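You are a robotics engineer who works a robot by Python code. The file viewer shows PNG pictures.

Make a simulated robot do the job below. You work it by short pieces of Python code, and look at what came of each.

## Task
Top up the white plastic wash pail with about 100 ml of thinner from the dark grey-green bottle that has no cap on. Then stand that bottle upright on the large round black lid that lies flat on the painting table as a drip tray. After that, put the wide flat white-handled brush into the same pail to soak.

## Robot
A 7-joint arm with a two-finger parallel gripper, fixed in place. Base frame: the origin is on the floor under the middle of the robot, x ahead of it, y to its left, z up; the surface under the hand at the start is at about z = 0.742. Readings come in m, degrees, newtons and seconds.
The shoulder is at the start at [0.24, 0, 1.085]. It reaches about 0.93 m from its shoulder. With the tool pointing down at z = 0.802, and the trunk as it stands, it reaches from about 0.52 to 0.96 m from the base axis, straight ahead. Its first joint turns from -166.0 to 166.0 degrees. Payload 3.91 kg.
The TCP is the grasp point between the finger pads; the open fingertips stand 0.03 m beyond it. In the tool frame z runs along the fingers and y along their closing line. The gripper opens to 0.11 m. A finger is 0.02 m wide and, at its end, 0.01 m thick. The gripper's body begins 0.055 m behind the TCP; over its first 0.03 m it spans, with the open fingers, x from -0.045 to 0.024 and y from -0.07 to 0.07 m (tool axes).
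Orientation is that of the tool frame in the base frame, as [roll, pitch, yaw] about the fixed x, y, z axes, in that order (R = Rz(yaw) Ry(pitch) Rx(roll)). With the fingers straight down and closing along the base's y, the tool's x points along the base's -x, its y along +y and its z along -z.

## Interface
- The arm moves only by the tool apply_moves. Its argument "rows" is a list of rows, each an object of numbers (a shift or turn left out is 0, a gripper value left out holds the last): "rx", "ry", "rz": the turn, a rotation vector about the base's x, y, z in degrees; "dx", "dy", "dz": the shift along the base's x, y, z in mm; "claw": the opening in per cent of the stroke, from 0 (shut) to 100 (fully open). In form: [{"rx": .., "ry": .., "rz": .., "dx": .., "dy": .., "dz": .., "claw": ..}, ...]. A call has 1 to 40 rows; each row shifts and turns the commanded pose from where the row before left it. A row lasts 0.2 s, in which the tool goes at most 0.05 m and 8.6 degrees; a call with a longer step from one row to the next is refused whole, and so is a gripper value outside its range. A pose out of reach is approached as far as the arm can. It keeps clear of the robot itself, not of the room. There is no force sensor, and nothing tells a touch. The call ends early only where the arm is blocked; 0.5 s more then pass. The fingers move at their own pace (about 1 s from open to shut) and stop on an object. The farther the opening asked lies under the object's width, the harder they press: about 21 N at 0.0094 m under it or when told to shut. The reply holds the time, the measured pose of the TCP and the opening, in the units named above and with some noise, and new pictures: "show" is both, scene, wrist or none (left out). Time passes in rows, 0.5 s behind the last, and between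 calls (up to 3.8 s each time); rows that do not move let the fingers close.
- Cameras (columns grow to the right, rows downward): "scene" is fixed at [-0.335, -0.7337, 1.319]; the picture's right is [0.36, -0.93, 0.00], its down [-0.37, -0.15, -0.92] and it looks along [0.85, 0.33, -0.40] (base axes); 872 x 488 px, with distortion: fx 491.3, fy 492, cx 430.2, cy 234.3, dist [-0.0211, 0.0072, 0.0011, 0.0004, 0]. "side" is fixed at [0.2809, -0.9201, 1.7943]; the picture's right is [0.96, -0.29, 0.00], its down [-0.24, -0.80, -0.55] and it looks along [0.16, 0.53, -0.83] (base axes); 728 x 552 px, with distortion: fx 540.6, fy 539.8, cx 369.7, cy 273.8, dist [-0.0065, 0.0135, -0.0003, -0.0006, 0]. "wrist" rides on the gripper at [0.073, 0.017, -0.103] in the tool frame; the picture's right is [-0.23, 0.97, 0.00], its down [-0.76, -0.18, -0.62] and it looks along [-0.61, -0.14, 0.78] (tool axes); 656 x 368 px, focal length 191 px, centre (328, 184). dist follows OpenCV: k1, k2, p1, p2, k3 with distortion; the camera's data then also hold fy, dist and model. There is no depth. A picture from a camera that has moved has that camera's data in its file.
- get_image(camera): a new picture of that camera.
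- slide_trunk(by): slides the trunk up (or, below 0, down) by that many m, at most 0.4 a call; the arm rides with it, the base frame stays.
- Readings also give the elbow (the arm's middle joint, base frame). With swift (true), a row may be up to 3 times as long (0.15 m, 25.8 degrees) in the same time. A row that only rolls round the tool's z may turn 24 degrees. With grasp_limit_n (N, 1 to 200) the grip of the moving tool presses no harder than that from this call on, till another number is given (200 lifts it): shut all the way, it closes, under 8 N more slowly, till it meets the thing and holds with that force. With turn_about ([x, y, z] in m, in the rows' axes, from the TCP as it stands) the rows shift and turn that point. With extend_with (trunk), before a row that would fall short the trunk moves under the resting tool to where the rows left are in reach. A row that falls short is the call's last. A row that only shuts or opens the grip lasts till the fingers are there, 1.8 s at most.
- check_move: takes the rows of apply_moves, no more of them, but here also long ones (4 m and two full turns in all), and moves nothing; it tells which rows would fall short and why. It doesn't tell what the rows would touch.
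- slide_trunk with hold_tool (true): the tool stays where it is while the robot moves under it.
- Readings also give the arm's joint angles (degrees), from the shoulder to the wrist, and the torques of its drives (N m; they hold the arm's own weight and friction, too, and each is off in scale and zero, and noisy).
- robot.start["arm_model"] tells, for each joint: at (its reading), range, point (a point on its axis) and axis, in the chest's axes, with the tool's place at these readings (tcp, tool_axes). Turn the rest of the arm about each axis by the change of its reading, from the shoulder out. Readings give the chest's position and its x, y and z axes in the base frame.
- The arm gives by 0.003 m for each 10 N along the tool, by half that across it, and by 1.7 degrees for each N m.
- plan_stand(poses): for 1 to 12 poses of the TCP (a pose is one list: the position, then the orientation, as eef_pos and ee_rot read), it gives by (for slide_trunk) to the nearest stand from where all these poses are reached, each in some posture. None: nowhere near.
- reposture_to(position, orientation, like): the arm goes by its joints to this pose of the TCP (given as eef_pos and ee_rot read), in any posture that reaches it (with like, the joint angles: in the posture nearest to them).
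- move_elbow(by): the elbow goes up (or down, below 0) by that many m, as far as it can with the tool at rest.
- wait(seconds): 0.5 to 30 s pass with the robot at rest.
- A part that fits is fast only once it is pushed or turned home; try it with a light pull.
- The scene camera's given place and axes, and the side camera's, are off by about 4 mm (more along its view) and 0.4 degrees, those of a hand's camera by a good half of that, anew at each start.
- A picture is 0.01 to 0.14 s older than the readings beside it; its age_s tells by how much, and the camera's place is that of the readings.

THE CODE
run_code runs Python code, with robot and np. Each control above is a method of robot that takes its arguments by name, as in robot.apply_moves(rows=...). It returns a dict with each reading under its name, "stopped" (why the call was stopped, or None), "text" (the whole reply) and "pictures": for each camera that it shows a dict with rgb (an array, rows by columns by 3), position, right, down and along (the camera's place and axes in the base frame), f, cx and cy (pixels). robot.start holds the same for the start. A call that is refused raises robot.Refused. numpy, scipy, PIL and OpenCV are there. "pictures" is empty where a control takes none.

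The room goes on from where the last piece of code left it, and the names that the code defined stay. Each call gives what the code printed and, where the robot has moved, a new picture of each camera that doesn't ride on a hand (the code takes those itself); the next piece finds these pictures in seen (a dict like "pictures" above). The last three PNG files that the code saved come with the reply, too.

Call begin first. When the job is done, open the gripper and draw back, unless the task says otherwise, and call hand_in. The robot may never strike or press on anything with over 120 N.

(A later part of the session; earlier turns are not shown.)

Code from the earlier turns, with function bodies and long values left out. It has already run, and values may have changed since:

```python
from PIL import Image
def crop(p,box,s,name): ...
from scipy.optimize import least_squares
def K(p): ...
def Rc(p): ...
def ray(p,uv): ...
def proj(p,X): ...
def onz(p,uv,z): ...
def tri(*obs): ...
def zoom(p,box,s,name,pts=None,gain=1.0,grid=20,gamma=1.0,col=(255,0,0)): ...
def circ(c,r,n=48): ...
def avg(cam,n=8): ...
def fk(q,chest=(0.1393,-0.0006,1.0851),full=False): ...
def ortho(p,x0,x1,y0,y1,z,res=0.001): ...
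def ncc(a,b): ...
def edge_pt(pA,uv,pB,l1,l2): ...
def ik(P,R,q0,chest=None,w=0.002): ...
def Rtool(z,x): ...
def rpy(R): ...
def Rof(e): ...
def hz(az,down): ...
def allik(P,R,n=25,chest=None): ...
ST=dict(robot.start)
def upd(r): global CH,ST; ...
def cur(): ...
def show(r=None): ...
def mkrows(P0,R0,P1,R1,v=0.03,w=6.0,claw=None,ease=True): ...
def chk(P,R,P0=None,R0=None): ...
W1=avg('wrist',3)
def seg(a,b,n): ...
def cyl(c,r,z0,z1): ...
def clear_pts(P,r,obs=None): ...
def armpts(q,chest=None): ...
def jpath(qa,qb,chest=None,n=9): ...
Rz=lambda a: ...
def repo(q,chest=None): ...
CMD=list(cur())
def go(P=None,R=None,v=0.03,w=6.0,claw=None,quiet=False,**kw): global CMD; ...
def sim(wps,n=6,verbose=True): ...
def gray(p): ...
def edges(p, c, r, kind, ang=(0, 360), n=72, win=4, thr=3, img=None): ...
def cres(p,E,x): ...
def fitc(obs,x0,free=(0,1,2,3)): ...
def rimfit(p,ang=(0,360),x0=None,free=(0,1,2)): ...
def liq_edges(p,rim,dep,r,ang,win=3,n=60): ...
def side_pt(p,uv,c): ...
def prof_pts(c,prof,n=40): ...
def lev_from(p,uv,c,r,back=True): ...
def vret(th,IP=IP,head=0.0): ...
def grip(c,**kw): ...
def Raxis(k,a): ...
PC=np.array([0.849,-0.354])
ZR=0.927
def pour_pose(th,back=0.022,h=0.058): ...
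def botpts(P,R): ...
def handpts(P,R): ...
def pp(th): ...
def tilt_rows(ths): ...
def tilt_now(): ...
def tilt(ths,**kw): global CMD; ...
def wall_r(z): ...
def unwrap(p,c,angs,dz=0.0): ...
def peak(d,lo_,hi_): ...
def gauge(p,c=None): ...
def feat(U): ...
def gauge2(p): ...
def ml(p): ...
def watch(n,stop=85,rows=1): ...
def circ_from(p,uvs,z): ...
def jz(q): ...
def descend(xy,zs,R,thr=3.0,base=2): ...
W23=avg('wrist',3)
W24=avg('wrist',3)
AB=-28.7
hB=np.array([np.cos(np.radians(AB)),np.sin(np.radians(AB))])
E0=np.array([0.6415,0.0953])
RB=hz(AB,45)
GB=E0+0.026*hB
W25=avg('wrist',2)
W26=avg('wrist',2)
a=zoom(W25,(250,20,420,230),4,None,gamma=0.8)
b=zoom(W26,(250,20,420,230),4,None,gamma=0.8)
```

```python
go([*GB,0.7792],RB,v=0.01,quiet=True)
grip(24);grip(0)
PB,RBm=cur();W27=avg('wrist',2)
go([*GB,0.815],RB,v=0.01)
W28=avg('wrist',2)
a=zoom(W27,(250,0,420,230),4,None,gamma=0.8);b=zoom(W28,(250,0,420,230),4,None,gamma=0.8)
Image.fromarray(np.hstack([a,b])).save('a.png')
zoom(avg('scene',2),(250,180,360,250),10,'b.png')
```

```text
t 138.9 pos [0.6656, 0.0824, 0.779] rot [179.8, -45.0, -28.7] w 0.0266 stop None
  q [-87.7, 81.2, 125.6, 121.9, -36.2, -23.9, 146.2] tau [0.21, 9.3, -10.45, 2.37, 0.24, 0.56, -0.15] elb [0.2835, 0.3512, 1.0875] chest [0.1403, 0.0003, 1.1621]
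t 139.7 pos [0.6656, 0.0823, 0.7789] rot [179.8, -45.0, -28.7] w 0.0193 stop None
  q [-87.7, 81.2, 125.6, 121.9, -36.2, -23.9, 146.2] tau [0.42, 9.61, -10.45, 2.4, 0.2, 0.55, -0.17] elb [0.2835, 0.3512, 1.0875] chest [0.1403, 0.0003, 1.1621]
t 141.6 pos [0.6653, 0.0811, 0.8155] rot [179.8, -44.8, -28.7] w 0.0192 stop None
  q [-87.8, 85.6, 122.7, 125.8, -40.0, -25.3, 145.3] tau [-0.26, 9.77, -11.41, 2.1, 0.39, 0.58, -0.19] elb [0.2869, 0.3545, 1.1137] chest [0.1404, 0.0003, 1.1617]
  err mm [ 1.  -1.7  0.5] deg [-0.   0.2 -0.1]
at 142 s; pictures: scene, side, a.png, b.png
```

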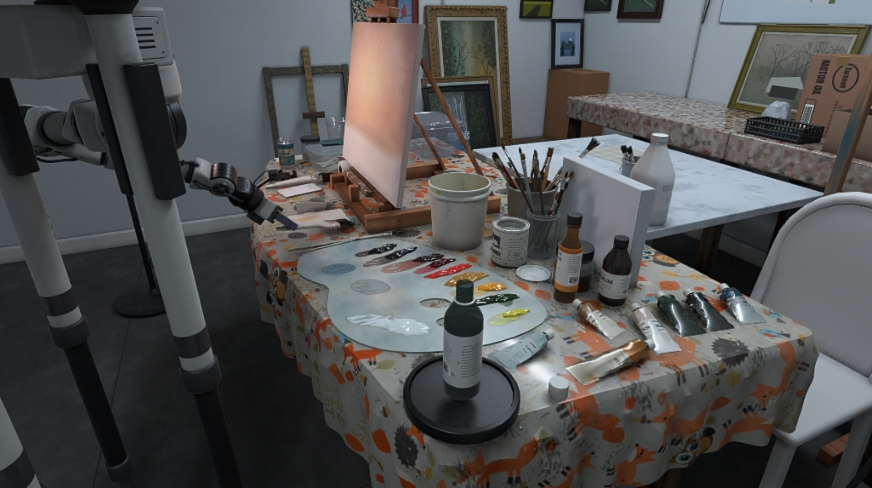

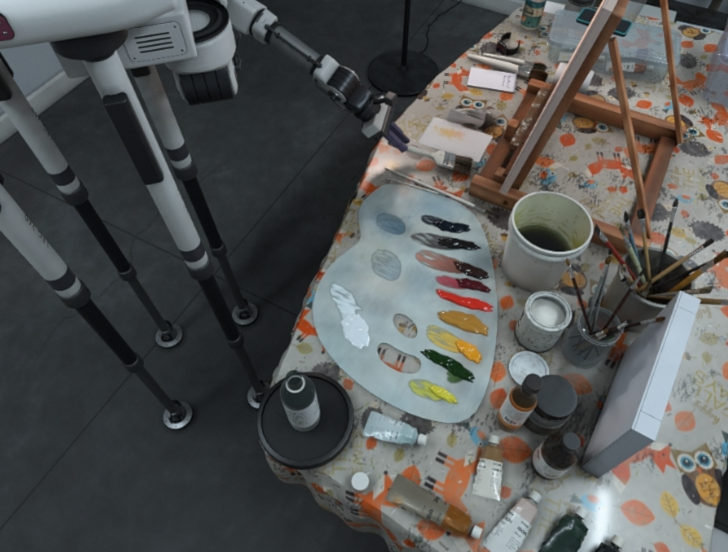

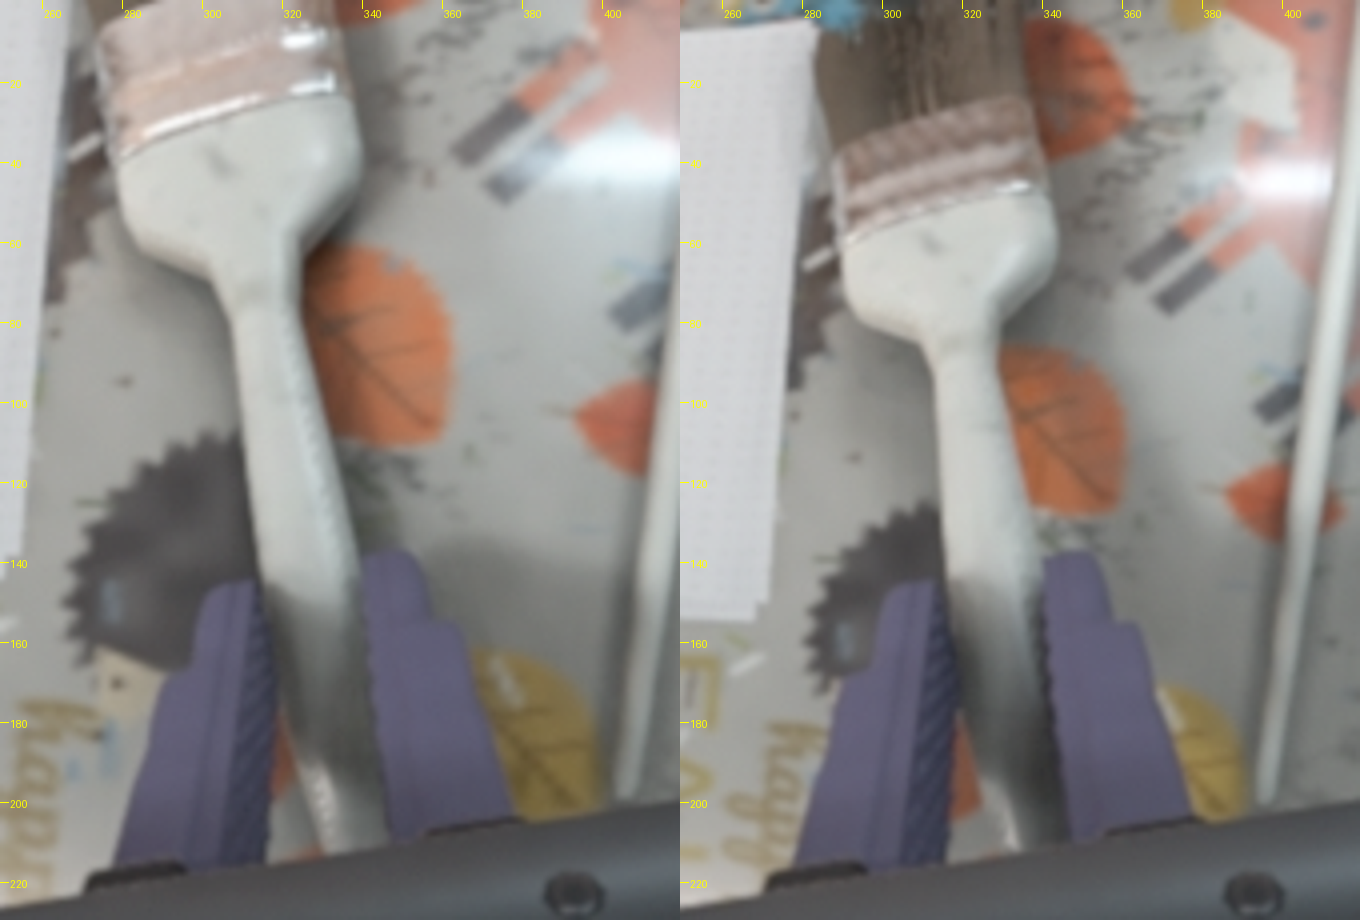

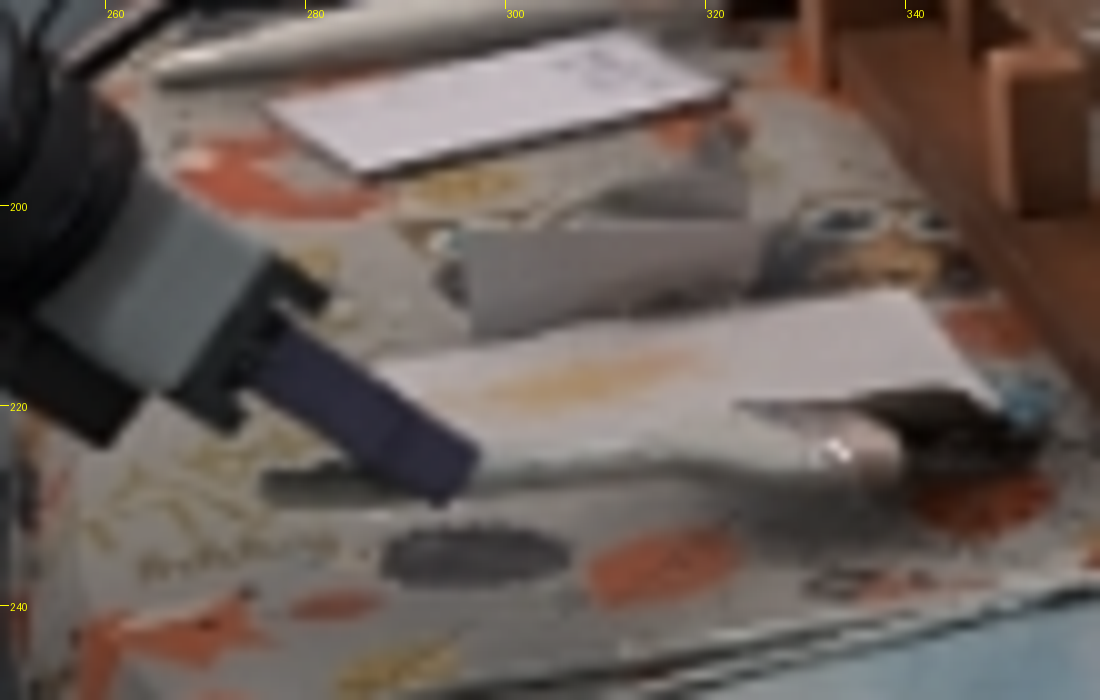

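```python
pv_w=np.r_[PB[:2]+0.014*hB,0.757];pv_t=RBm.T@(pv_w-PB);d_t=RBm.T@np.r_[hB,0];n_t=RBm.T@np.array([0,0,1.]);print(pv_t,d_t)
CAMT=dict(position=RBm.T@(W27['position']-PB),right=RBm.T@W27['right'],down=RBm.T@W27['down'],along=RBm.T@W27['along'],f=W27['f'],cx=328.,cy=184.)
def slip_from(uv,s=None,hgt=0.008):
    f=lambda a:proj(CAMT,pv_t+(a[1] if s is None else s)*(np.cos(a[0])*d_t-np.sin(a[0])*n_t)+hgt*(np.sin(a[0])*d_t+np.cos(a[0])*n_t))[0]-uv
    return f
o=least_squares(lambda a:slip_from((303.5,39))([0,a[0]]),[0.1]);SM=o.x[0];print('mark s',SM,o.fun)
def slip(uv):
    o=least_squares(lambda a:slip_from(uv,SM)([a[0],0]),[0.2]);return np.degrees(o.x[0]).round(1),o.fun.round(1)
print(slip((312,60)))
LT=0.193
def lift_pose(beta,pitch,adv):
    R=hz(AB,pitch);pv=np.r_[pv_w[:2]+adv*hB,0.757+LT*np.sin(np.radians(beta))];return pv-R@pv_t,R
steps=[(22,54,0.005),(34,64,0.015),(46,74,0.03),(58,82,0.045),(70,86,0.06),(90,86,0.07)]
wp=[lift_pose(*s) for s in steps]
sim(wp+[([0.73,0.05,1.05],hz(AB,86)),([0.70,-0.12,1.18],hz(-25,75)),([0.74,-0.30,1.18],hz(-25,70)),([0.83,-0.35,1.18],hz(-25,65)),([0.83,-0.35,1.0],hz(-20,75))],n=2)
```

```text
[-0.0056 -0.0001  0.0254] [ 0.7071 -0.0025  0.7071]
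mark s 0.1044960326455299 [ 4.1059 -0.6999]
(np.float64(12.3), array([ 2.1, -0.6]))
sim [0.6731 0.0781 0.8531] [-81.  97. 119. 128. -55. -31. 144.] 0.0 elb [0.33 0.35 1.19] (np.float64(0.041), 'table')
sim [0.6856 0.0712 0.8902] [-73. 106. 114. 125. -76. -37. 151.] 0.0 elb [0.37 0.33 1.25] (np.float64(0.077), 'table')
sim [0.7027 0.0619 0.9218] [-67. 110. 110. 119. -93. -48. 158.] 0.0 elb [0.41 0.3  1.27] (np.float64(0.109), 'table')
sim [0.7191 0.0529 0.9466] [ -61.  112.  108.  113. -102.  -59.  162.] 0.0 elb [0.43 0.28 1.29] (np.float64(0.137), 'table')
sim [0.7338 0.0449 0.9641] [ -57.  113.  107.  107. -107.  -65.  164.] 0.0 elb [0.45 0.26 1.29] (np.float64(0.157), 'table')
sim [0.7426 0.0401 0.9757] [ -55.  113.  106.  105. -108.  -66.  165.] 0.0 elb [0.46 0.26 1.29] (np.float64(0.152), 'canvas')
sim [0.73 0.05 1.05] [ -61.  118.   98.  106. -115.  -72.  168.] 0.0 elb [0.43 0.26 1.33] (np.float64(0.166), 'canvas')
sim [ 0.7  -0.12  1.18] [ -50.  124.   79.  109. -116.  -76.  142.] 0.0 elb [0.45 0.21 1.37] (np.float64(0.136), 'canvas')
sim [ 0.74 -0.3   1.18] [ -19.  123.   90.   91. -108.  -76.  131.] 0.0 elb [0.54 0.06 1.36] (np.float64(0.089), 'canvas')
sim [ 0.83 -0.35  1.18] [  -5.  118.   97.   69. -102.  -74.  140.] 0.0 elb [ 0.56 -0.01  1.32] (np.float64(0.058), 'canvas')
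sim [ 0.83 -0.35  1.  ] [ -1. 105. 106.  69. -99. -70. 134.] 0.0 elb [ 0.59 -0.03  1.24] (np.float64(0.042), 'pail')
every row is in reach
at 142 s; pictures: scene, side
```

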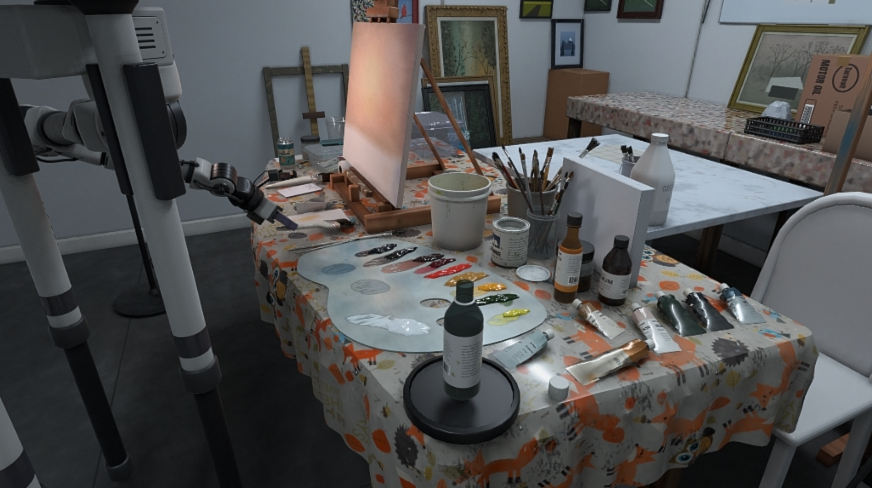

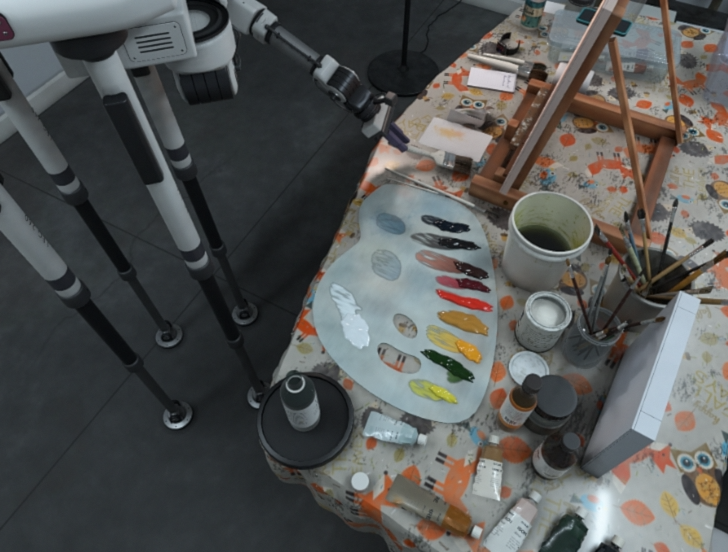

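```python
ims=[]
for w_ in wp[:3]:
    go(*w_,v=0.012,w=3,quiet=True);print(ST['eef_pos'],ST['width']);p=avg('wrist',1);ims.append(zoom(p,(260,0,400,230),3.5,None,gamma=0.8))
Image.fromarray(np.hstack(ims)).save('a.png')
zoom(avg('scene',2),(260,130,400,260),7,'b.png')
```

```text
[0.6742, 0.0778, 0.8527] 0.0192
[0.6863, 0.0697, 0.8897] 0.0192
[0.7044, 0.0613, 0.9208] 0.0192
at 148 s; pictures: scene, side, a.png, b.png
```

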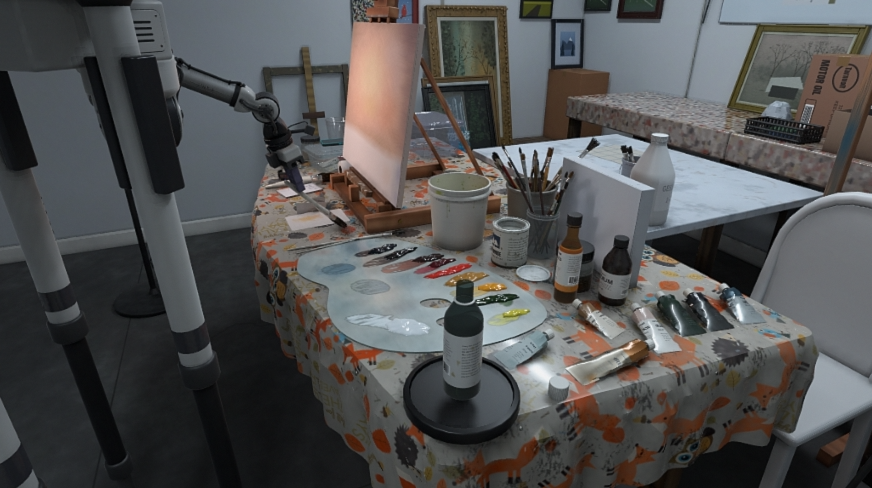

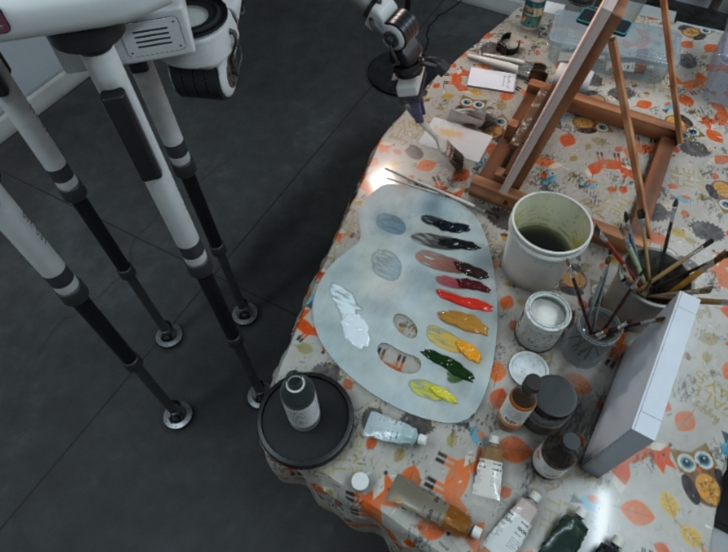

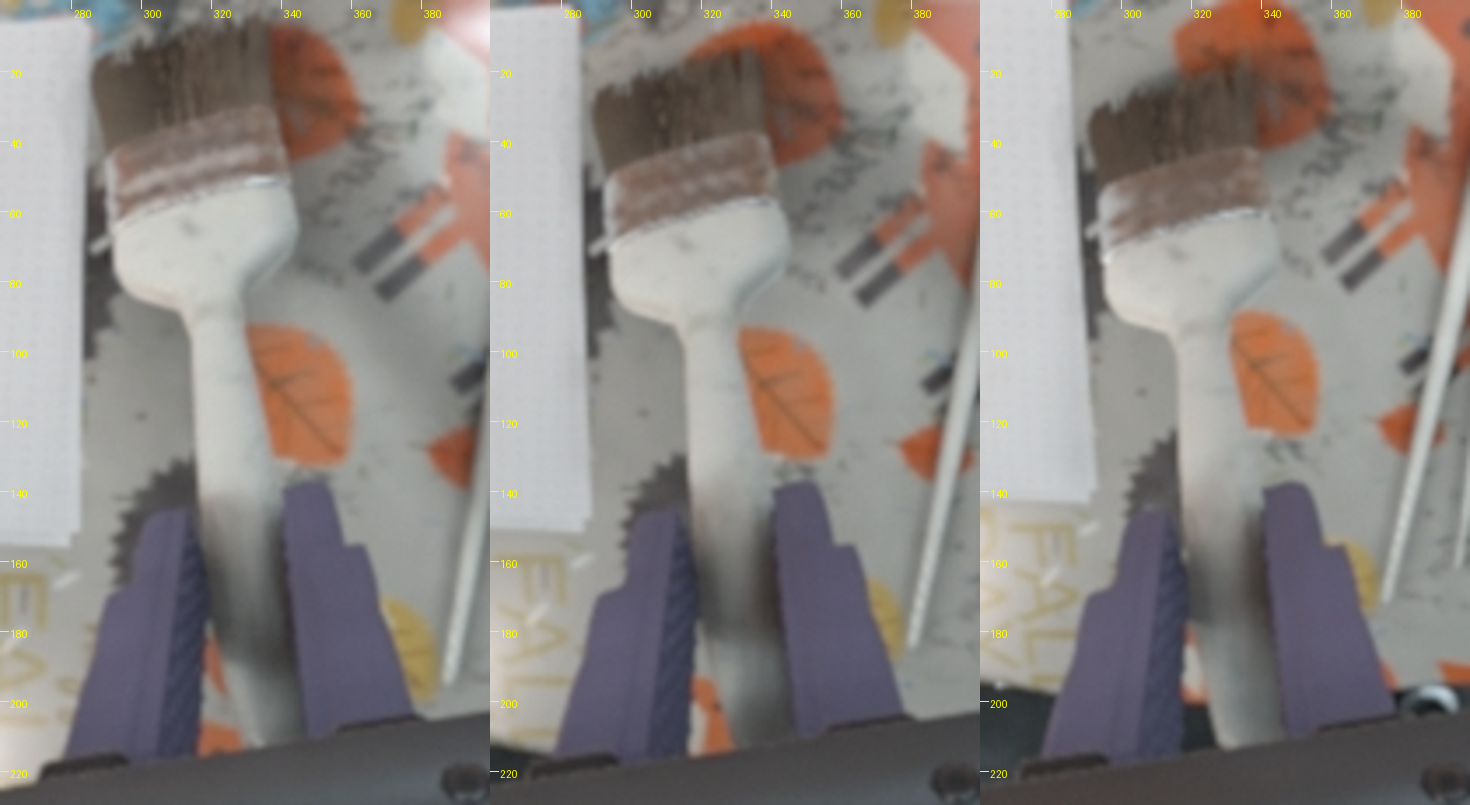

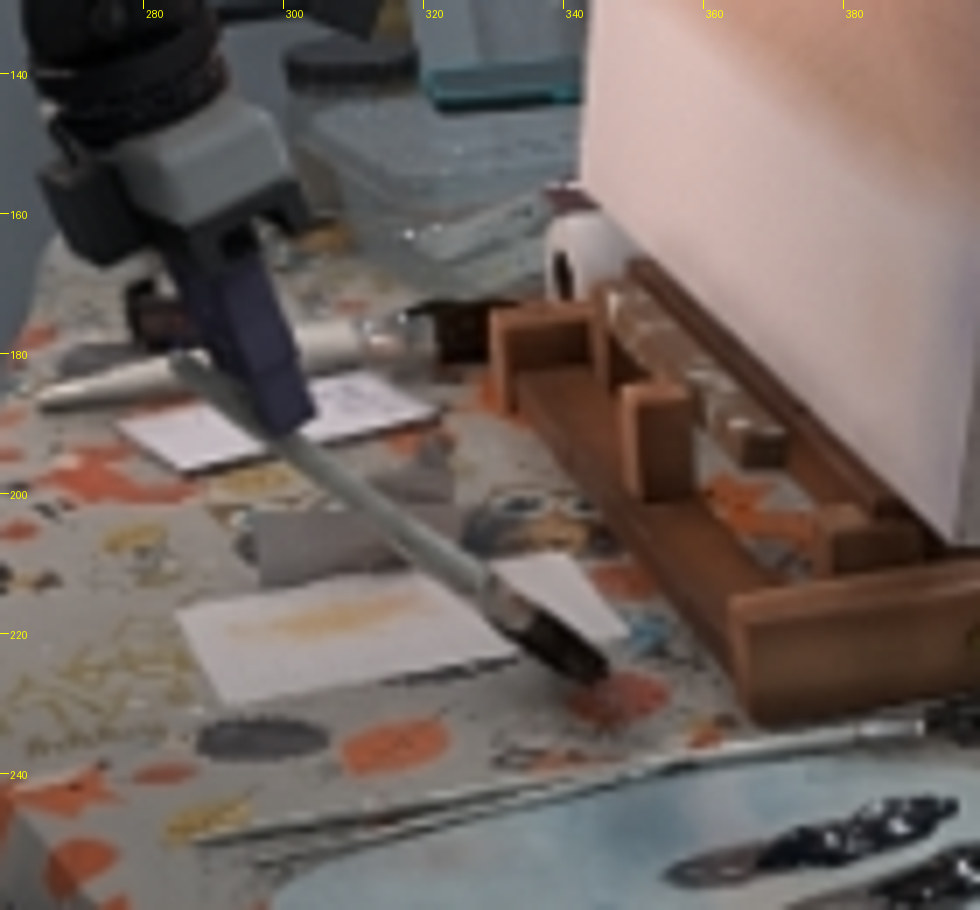

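```python
ims=[]
for w_ in [lift_pose(58,78,0.045),lift_pose(72,80,0.06),lift_pose(90,80,0.065)]:
    go(*w_,v=0.01,w=3,quiet=True);print(ST['eef_pos'],ST['width'])
p=avg('wrist',1);ims.append(zoom(p,(260,0,400,230),3.5,None,gamma=0.8))
go(CMD[0]+[0,0,0.015],v=0.008,quiet=True)
p=avg('wrist',1);ims.append(zoom(p,(260,0,400,230),3.5,None,gamma=0.8))
upd(robot.wait(seconds=5));show()
W29=avg('wrist',2);ims.append(zoom(W29,(260,0,400,230),3.5,None,gamma=0.8))
Image.fromarray(np.hstack(ims)).save('a.png')
S5=avg('scene',2);zoom(S5,(260,120,400,250),7,'b.png')
```

```text
[0.719, 0.052, 0.9469] 0.0192
[0.7309, 0.0458, 0.9662] 0.0192
[0.736, 0.0431, 0.9756] 0.0192
t 158.8 pos [0.7378, 0.0424, 0.9897] rot [179.8, -9.7, -28.7] w 0.0192 stop None
  q [-61.7, 105.8, 97.8, 110.1, -99.5, -68.1, 161.9] tau [0.21, 11.66, -12.68, -2.48, 0.17, 0.23, -0.16] elb [0.4335, 0.2911, 1.2641] chest [0.1388, 0.0001, 1.1691]
at 159 s; pictures: scene, side, a.png, b.png
```

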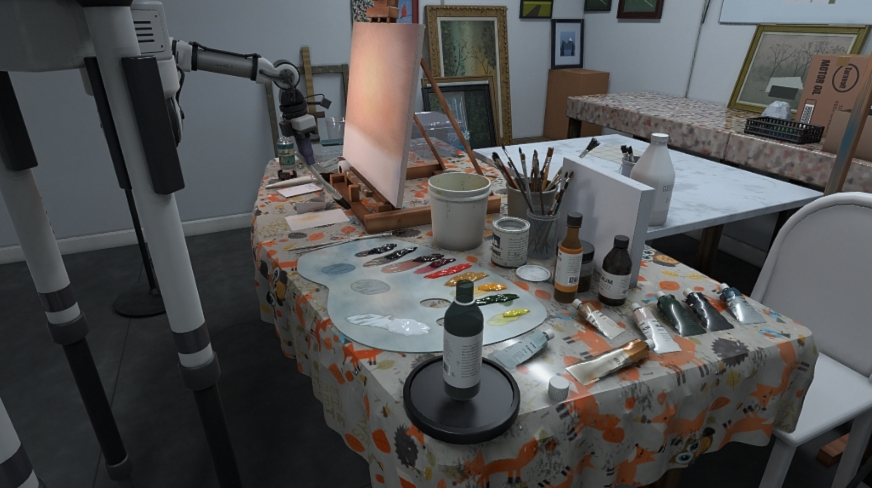

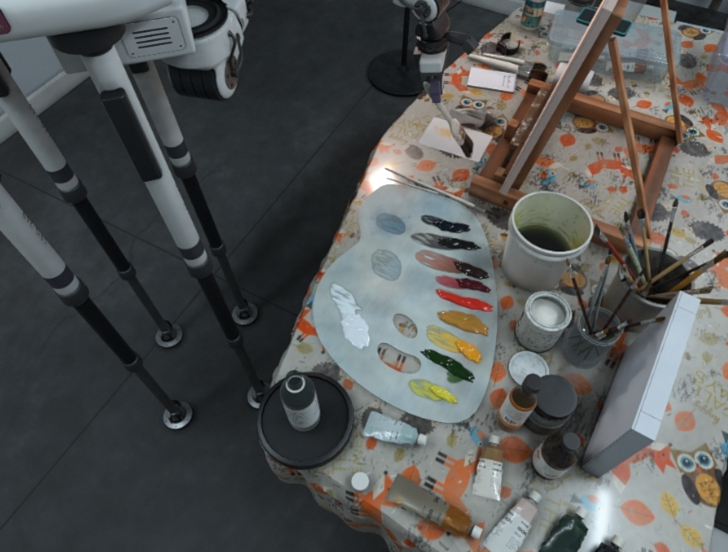

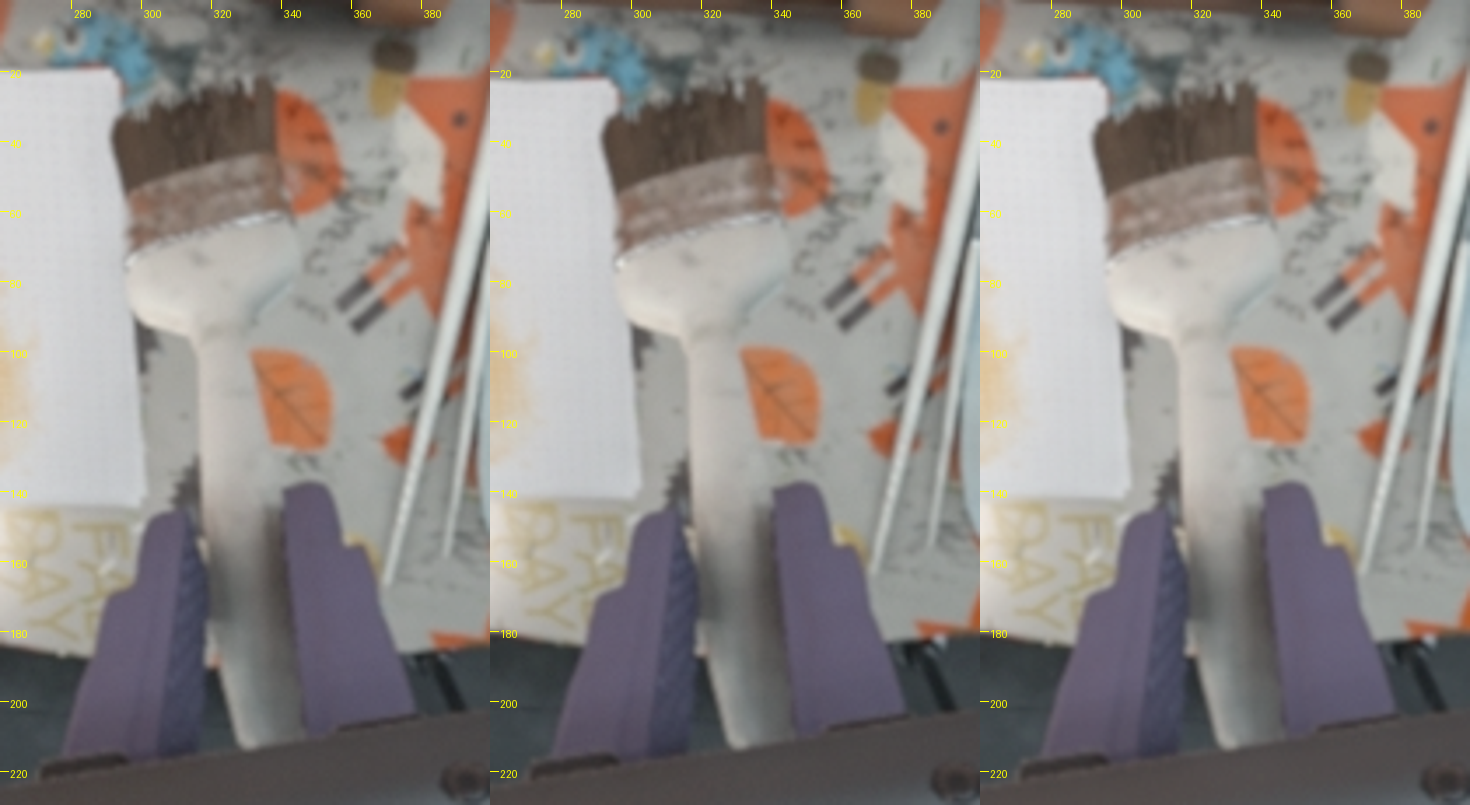

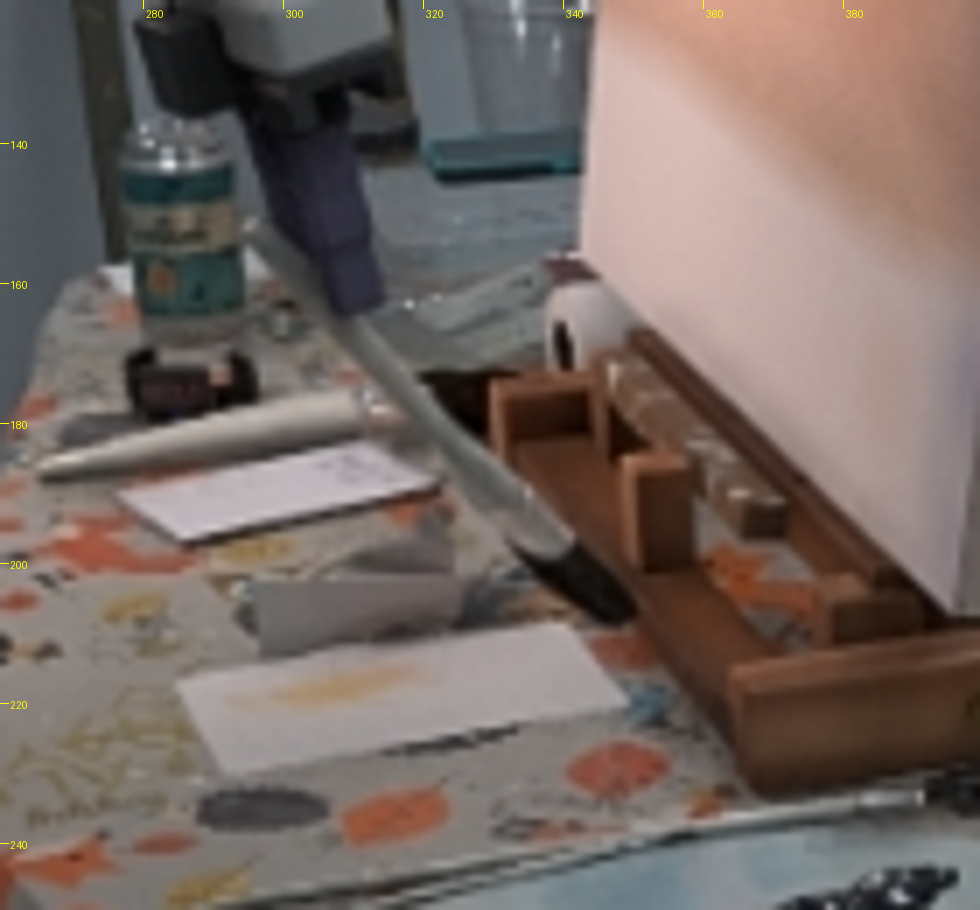

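```python
D5=avg('side',2);P,R=cur()
print('slip',slip((317,74.5)))
print('tip',tri((W29,(314,28.5)),(S5,(347.5,206.5))),'end',tri((W29,(333.5,213)),(S5,(295,151.5))))
sl=np.radians(slip((317,74.5))[0]);db=np.cos(sl)*d_t-np.sin(sl)*n_t
print('model tip',P+R@(pv_t+LT*db),'end',P+R@(pv_t-0.04*db),'pitch',np.degrees(np.arcsin(-(R@db)[2])))
def brushpts(P,R):
    g=[pv_t+s*db+[0,y,0] for s,ys in[(-0.035,[0]),(0,[0]),(0.03,[0]),(0.06,[0]),(0.09,[0]),(0.115,[-0.018,0.018]),(0.15,[-0.018,0.018]),(0.186,[-0.022,0,0.022])] for y in ys]
    return P+np.array(g)@R.T,np.full(len(g),0.008)
bp=brushpts(P,R)[0]
a=zoom(S5,(260,120,400,250),5,None,pts=bp);b=zoom(D5,(380,50,520,180),5,None,pts=bp);Image.fromarray(np.hstack([a,b])).save('a.png')
AI=-25;hI=np.array([np.cos(np.radians(AI)),np.sin(np.radians(AI)),0]);PI=88;RI=hz(AI,PI)
def tip_pose(off,z,R=None):
    R=RI if R is None else R
    return np.r_[PC+[0.001,0],z]+off*hI-R@(pv_t+LT*db),R
wp=[([0.70,0.04,1.06],hz(AB,86)),([0.63,-0.12,1.15],hz(-30,86)),([0.66,-0.27,1.17],hz(-28,86)),tip_pose(-0.015,0.97),tip_pose(-0.005,0.90),tip_pose(0.015,0.82),tip_pose(0.03,0.76)]
sim(wp,n=3)
for P_,R_ in wp: print(np.array(P_),clear_pts(*brushpts(np.array(P_),R_)))
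```

```text
slip (np.float64(21.2), array([ 1.2, -0.3]))
tip (array([ 0.8339, -0.0153,  0.8149]), [array([ 0.3, -2.3]), array([-0.7,  0.1])]) end (array([0.7151, 0.0554, 1.    ]), [array([-0.8,  2.3]), array([0.6, 0.3])])
model tip [ 0.8302 -0.0082  0.8028] end [0.7174 0.0536 0.9971] pitch 56.499999999999986
sim [0.7  0.04 1.06] [ -64.  112.   90.  112. -110.  -78.  162.] 0.0 elb [0.42 0.28 1.31] (np.float64(0.181), 'canvas')
sim [ 0.63 -0.12  1.15] [ -51.  124.   79.  117. -122.  -80.  142.] 0.0 elb [0.45 0.21 1.37] (np.float64(0.17), 'canvas')
sim [ 0.66 -0.27  1.17] [ -22.  124.   88.   98. -121.  -85.  132.] 0.0 elb [0.53 0.08 1.37] (np.float64(0.156), 'canvas')
sim [ 0.7642 -0.3148  1.1693] [  -4.  117.   97.   67. -117.  -93.  143.] 0.0 elb [ 0.56 -0.01  1.33] (np.float64(0.077), 'canvas')
sim [ 0.7733 -0.319   1.0993] [  -4.  113.  101.   70. -113.  -87.  142.] 0.0 elb [ 0.58 -0.01  1.3 ] (np.float64(0.067), 'canvas')
sim [ 0.7914 -0.3275  1.0193] [  -2.  106.  105.   68. -109.  -81.  143.] 0.0 elb [ 0.59 -0.02  1.26] (np.float64(0.057), 'pail')
sim [ 0.805  -0.3338  0.9593] [   1.  100.  108.   63. -106.  -77.  144.] 0.0 elb [ 0.59 -0.04  1.22] (np.float64(-0.001), 'pail')
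every row is in reach
[0.7  0.04 1.06] (np.float64(0.091), 'easelbase')
[ 0.63 -0.12  1.15] (np.float64(0.131), 'canvas')
[ 0.66 -0.27  1.17] (np.float64(0.057), 'pail')
[ 0.7642 -0.3148  1.1693] (np.float64(0.064), 'pail')
[ 0.7733 -0.319   1.0993] (np.float64(0.047), 'pail')
[ 0.7914 -0.3275  1.0193] (np.float64(0.034), 'pail')
[ 0.805  -0.3338  0.9593] (np.float64(-0.007), 'table')
at 159 s; pictures: scene, side, a.png
```

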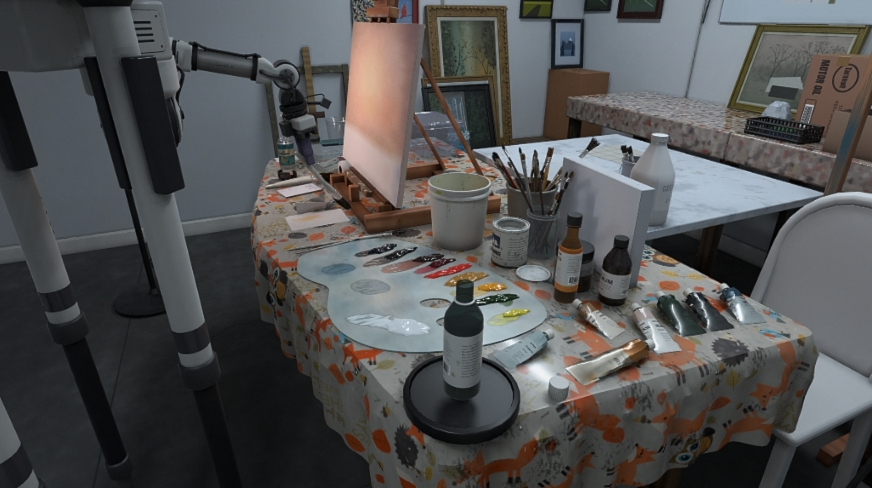

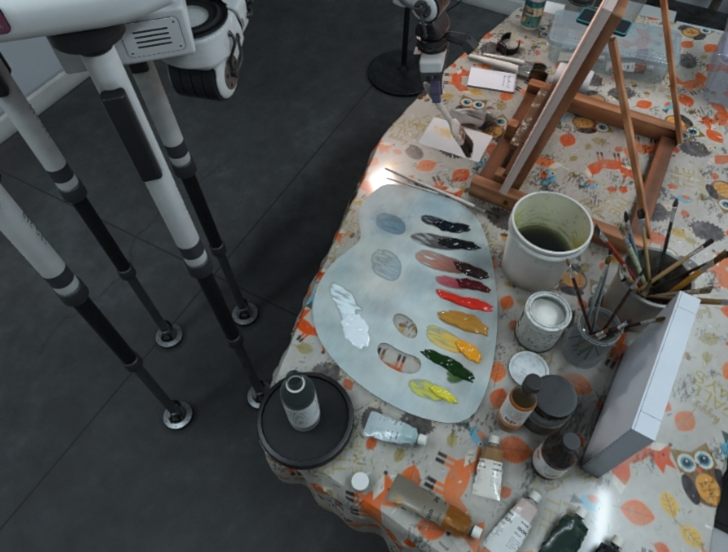

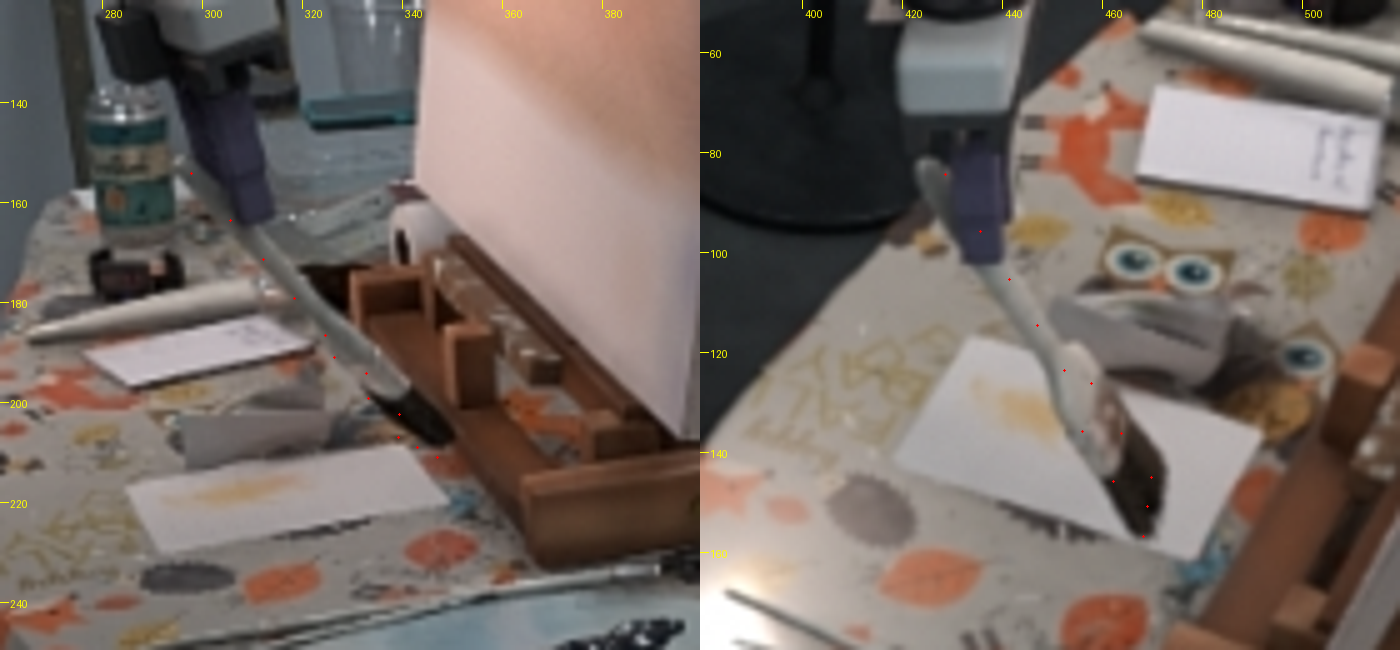

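```python
go(CMD[0],hz(AB,86),w=2,quiet=True)
for w_ in wp[:3]:
    go(*w_,v=0.018,w=3,quiet=True);print(ST['eef_pos'],ST['width'],ST['elbow'])
go(*wp[3],v=0.015,w=3)
W30=avg('wrist',2);S6=avg('scene',2);D6=avg('side',2);bp=brushpts(*cur())[0]
a=zoom(S6,(380,40,540,240),4,None,pts=bp);b=zoom(D6,(470,90,630,290),4,None,pts=bp);Image.fromarray(np.hstack([a,b])).save('a.png')
zoom(W30,(200,0,460,230),4,'b.png',pts=bp,gamma=0.8)
```

```text
[0.7004, 0.039, 1.0602] 0.0192 [0.4233, 0.2925, 1.2717]
[0.6295, -0.1215, 1.1489] 0.0192 [0.495, 0.2204, 1.3035]
[0.66, -0.2712, 1.1699] 0.0192 [0.561, 0.0803, 1.3052]
t 170.8 pos [0.7639, -0.3148, 1.1671] rot [179.8, -1.7, -25.0] w 0.0192 stop None
  q [-4.7, 110.0, 86.1, 67.1, -106.1, -99.6, 140.4] tau [-0.08, 15.3, -10.98, -2.47, 0.11, 0.08, -0.17] elb [0.5784, -0.0064, 1.2933] chest [0.1394, -0.0012, 1.1679]
  err mm [-0.3 -0.  -2.2] deg [-0.1  0.4 -0. ]
at 171 s; pictures: scene, side, a.png, b.png
```

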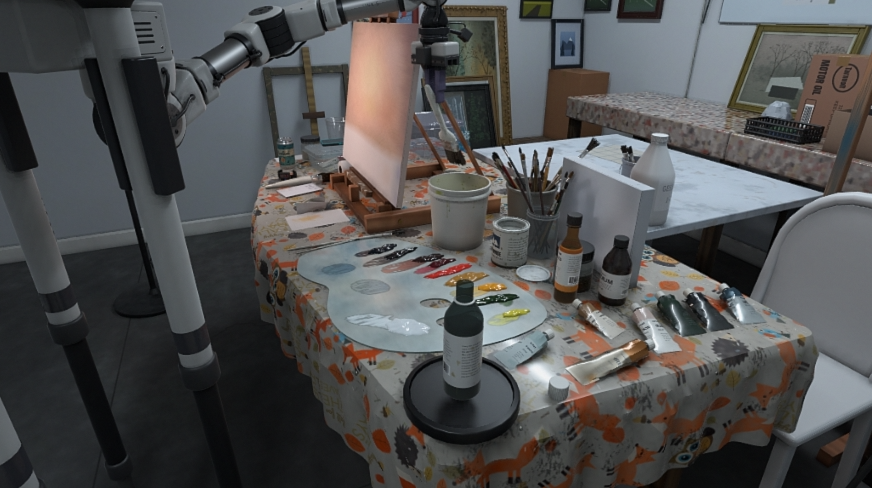

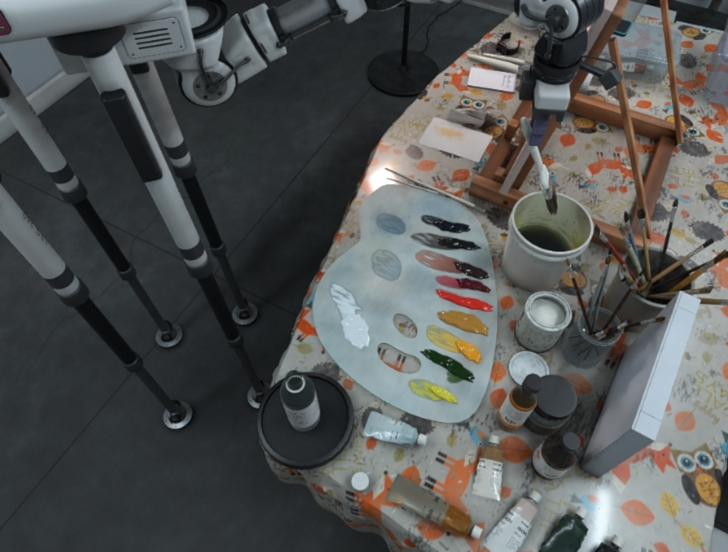

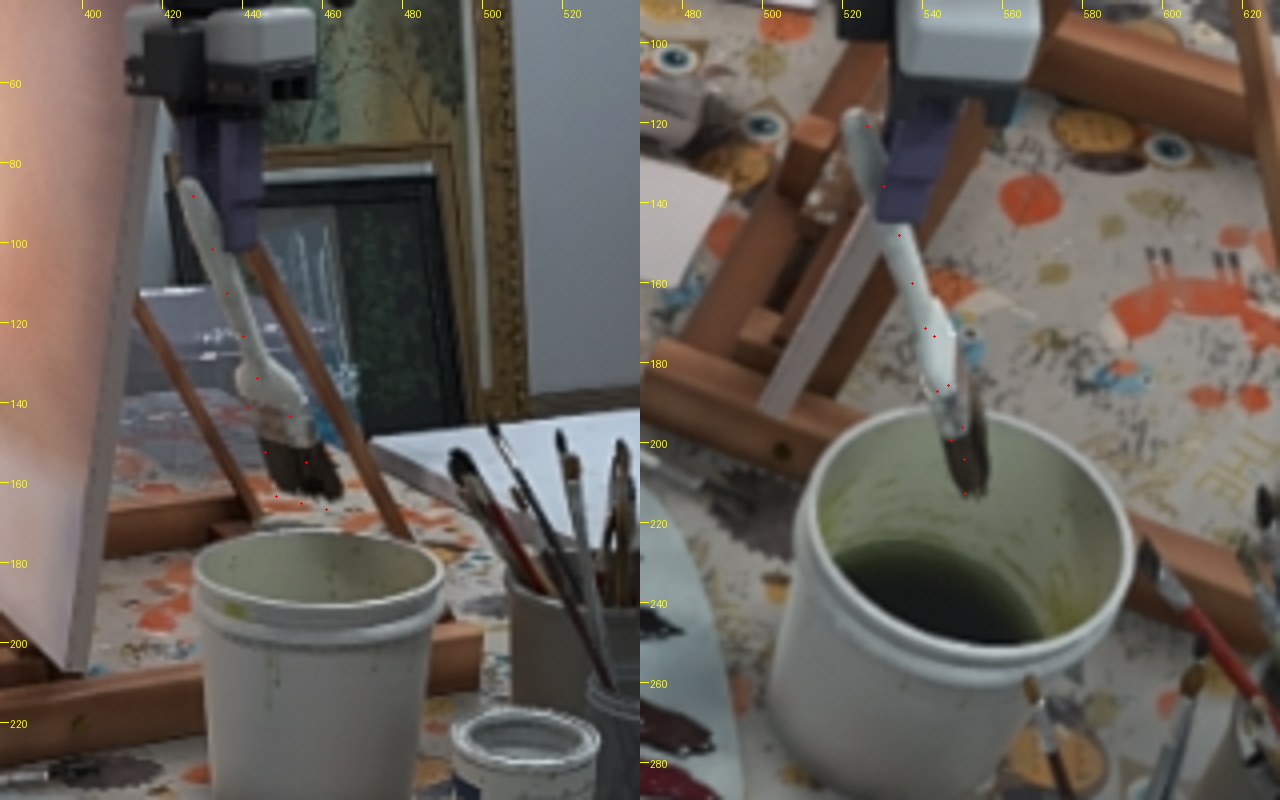

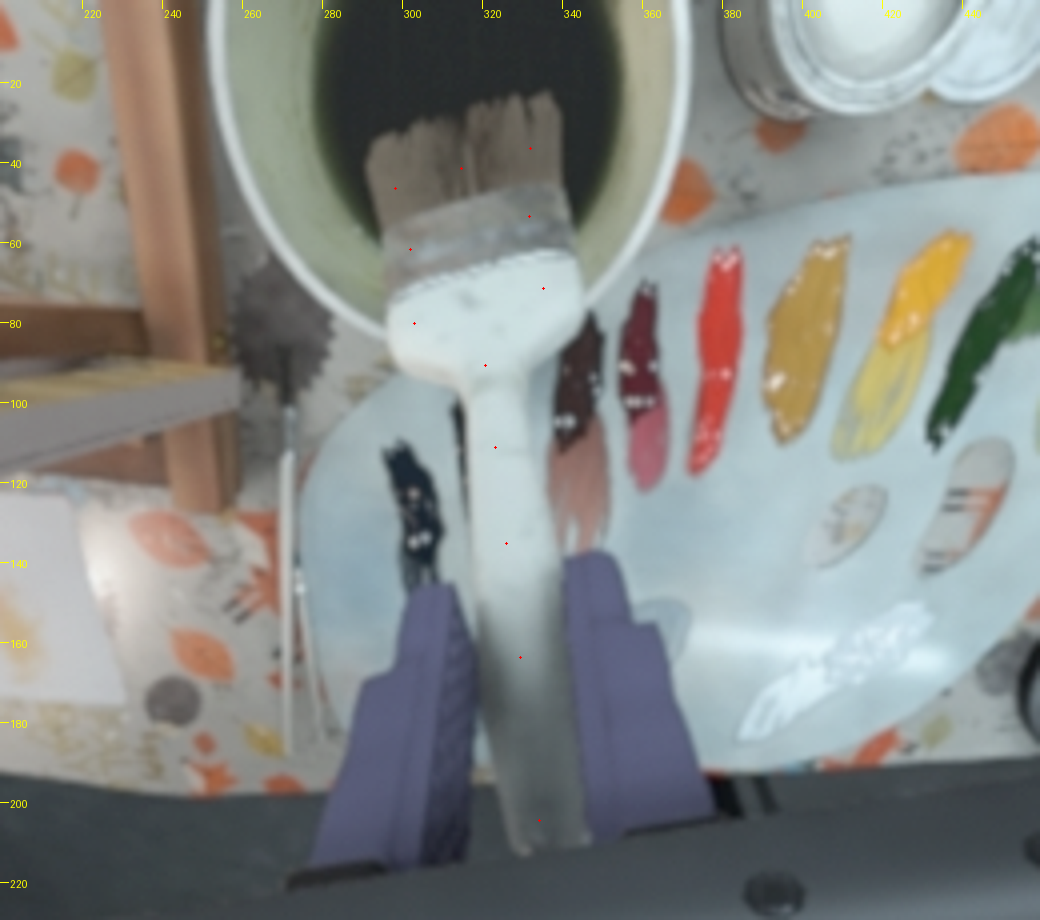

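```python
go(*tip_pose(-0.008,0.90),v=0.015,quiet=True)
go(*tip_pose(0.008,0.83),v=0.012,quiet=True)
go(*tip_pose(0.021,0.772),v=0.01)
W31=avg('wrist',2);S7=avg('scene',2);D7=avg('side',2);P,R=cur();print('pivot rel',(P+R@pv_t-np.r_[PC,ZR])@hI,(P+R@pv_t)[2])
a=zoom(S7,(380,70,540,260),4,None);b=zoom(D7,(470,110,630,300),4,None);Image.fromarray(np.hstack([a,b])).save('a.png')
zoom(W31,(160,0,480,230),4,'b.png',gamma=0.8)
```

```text
t 177.0 pos [0.7975, -0.331, 0.9683] rot [179.8, -1.8, -25.0] w 0.0193 stop None
  q [-2.2, 94.5, 96.3, 66.2, -95.6, -84.5, 141.4] tau [-0.26, 16.68, -11.38, -1.33, 0.14, 0.08, -0.19] elb [0.6028, -0.0196, 1.194] chest [0.1397, 0.0001, 1.1701]
  err mm [ 0.6 -1.  -3. ] deg [-0.1  0.3 -0. ]
pivot rel -0.06118109188836202 0.9427519275764694
at 177 s; pictures: scene, side, a.png, b.png
```

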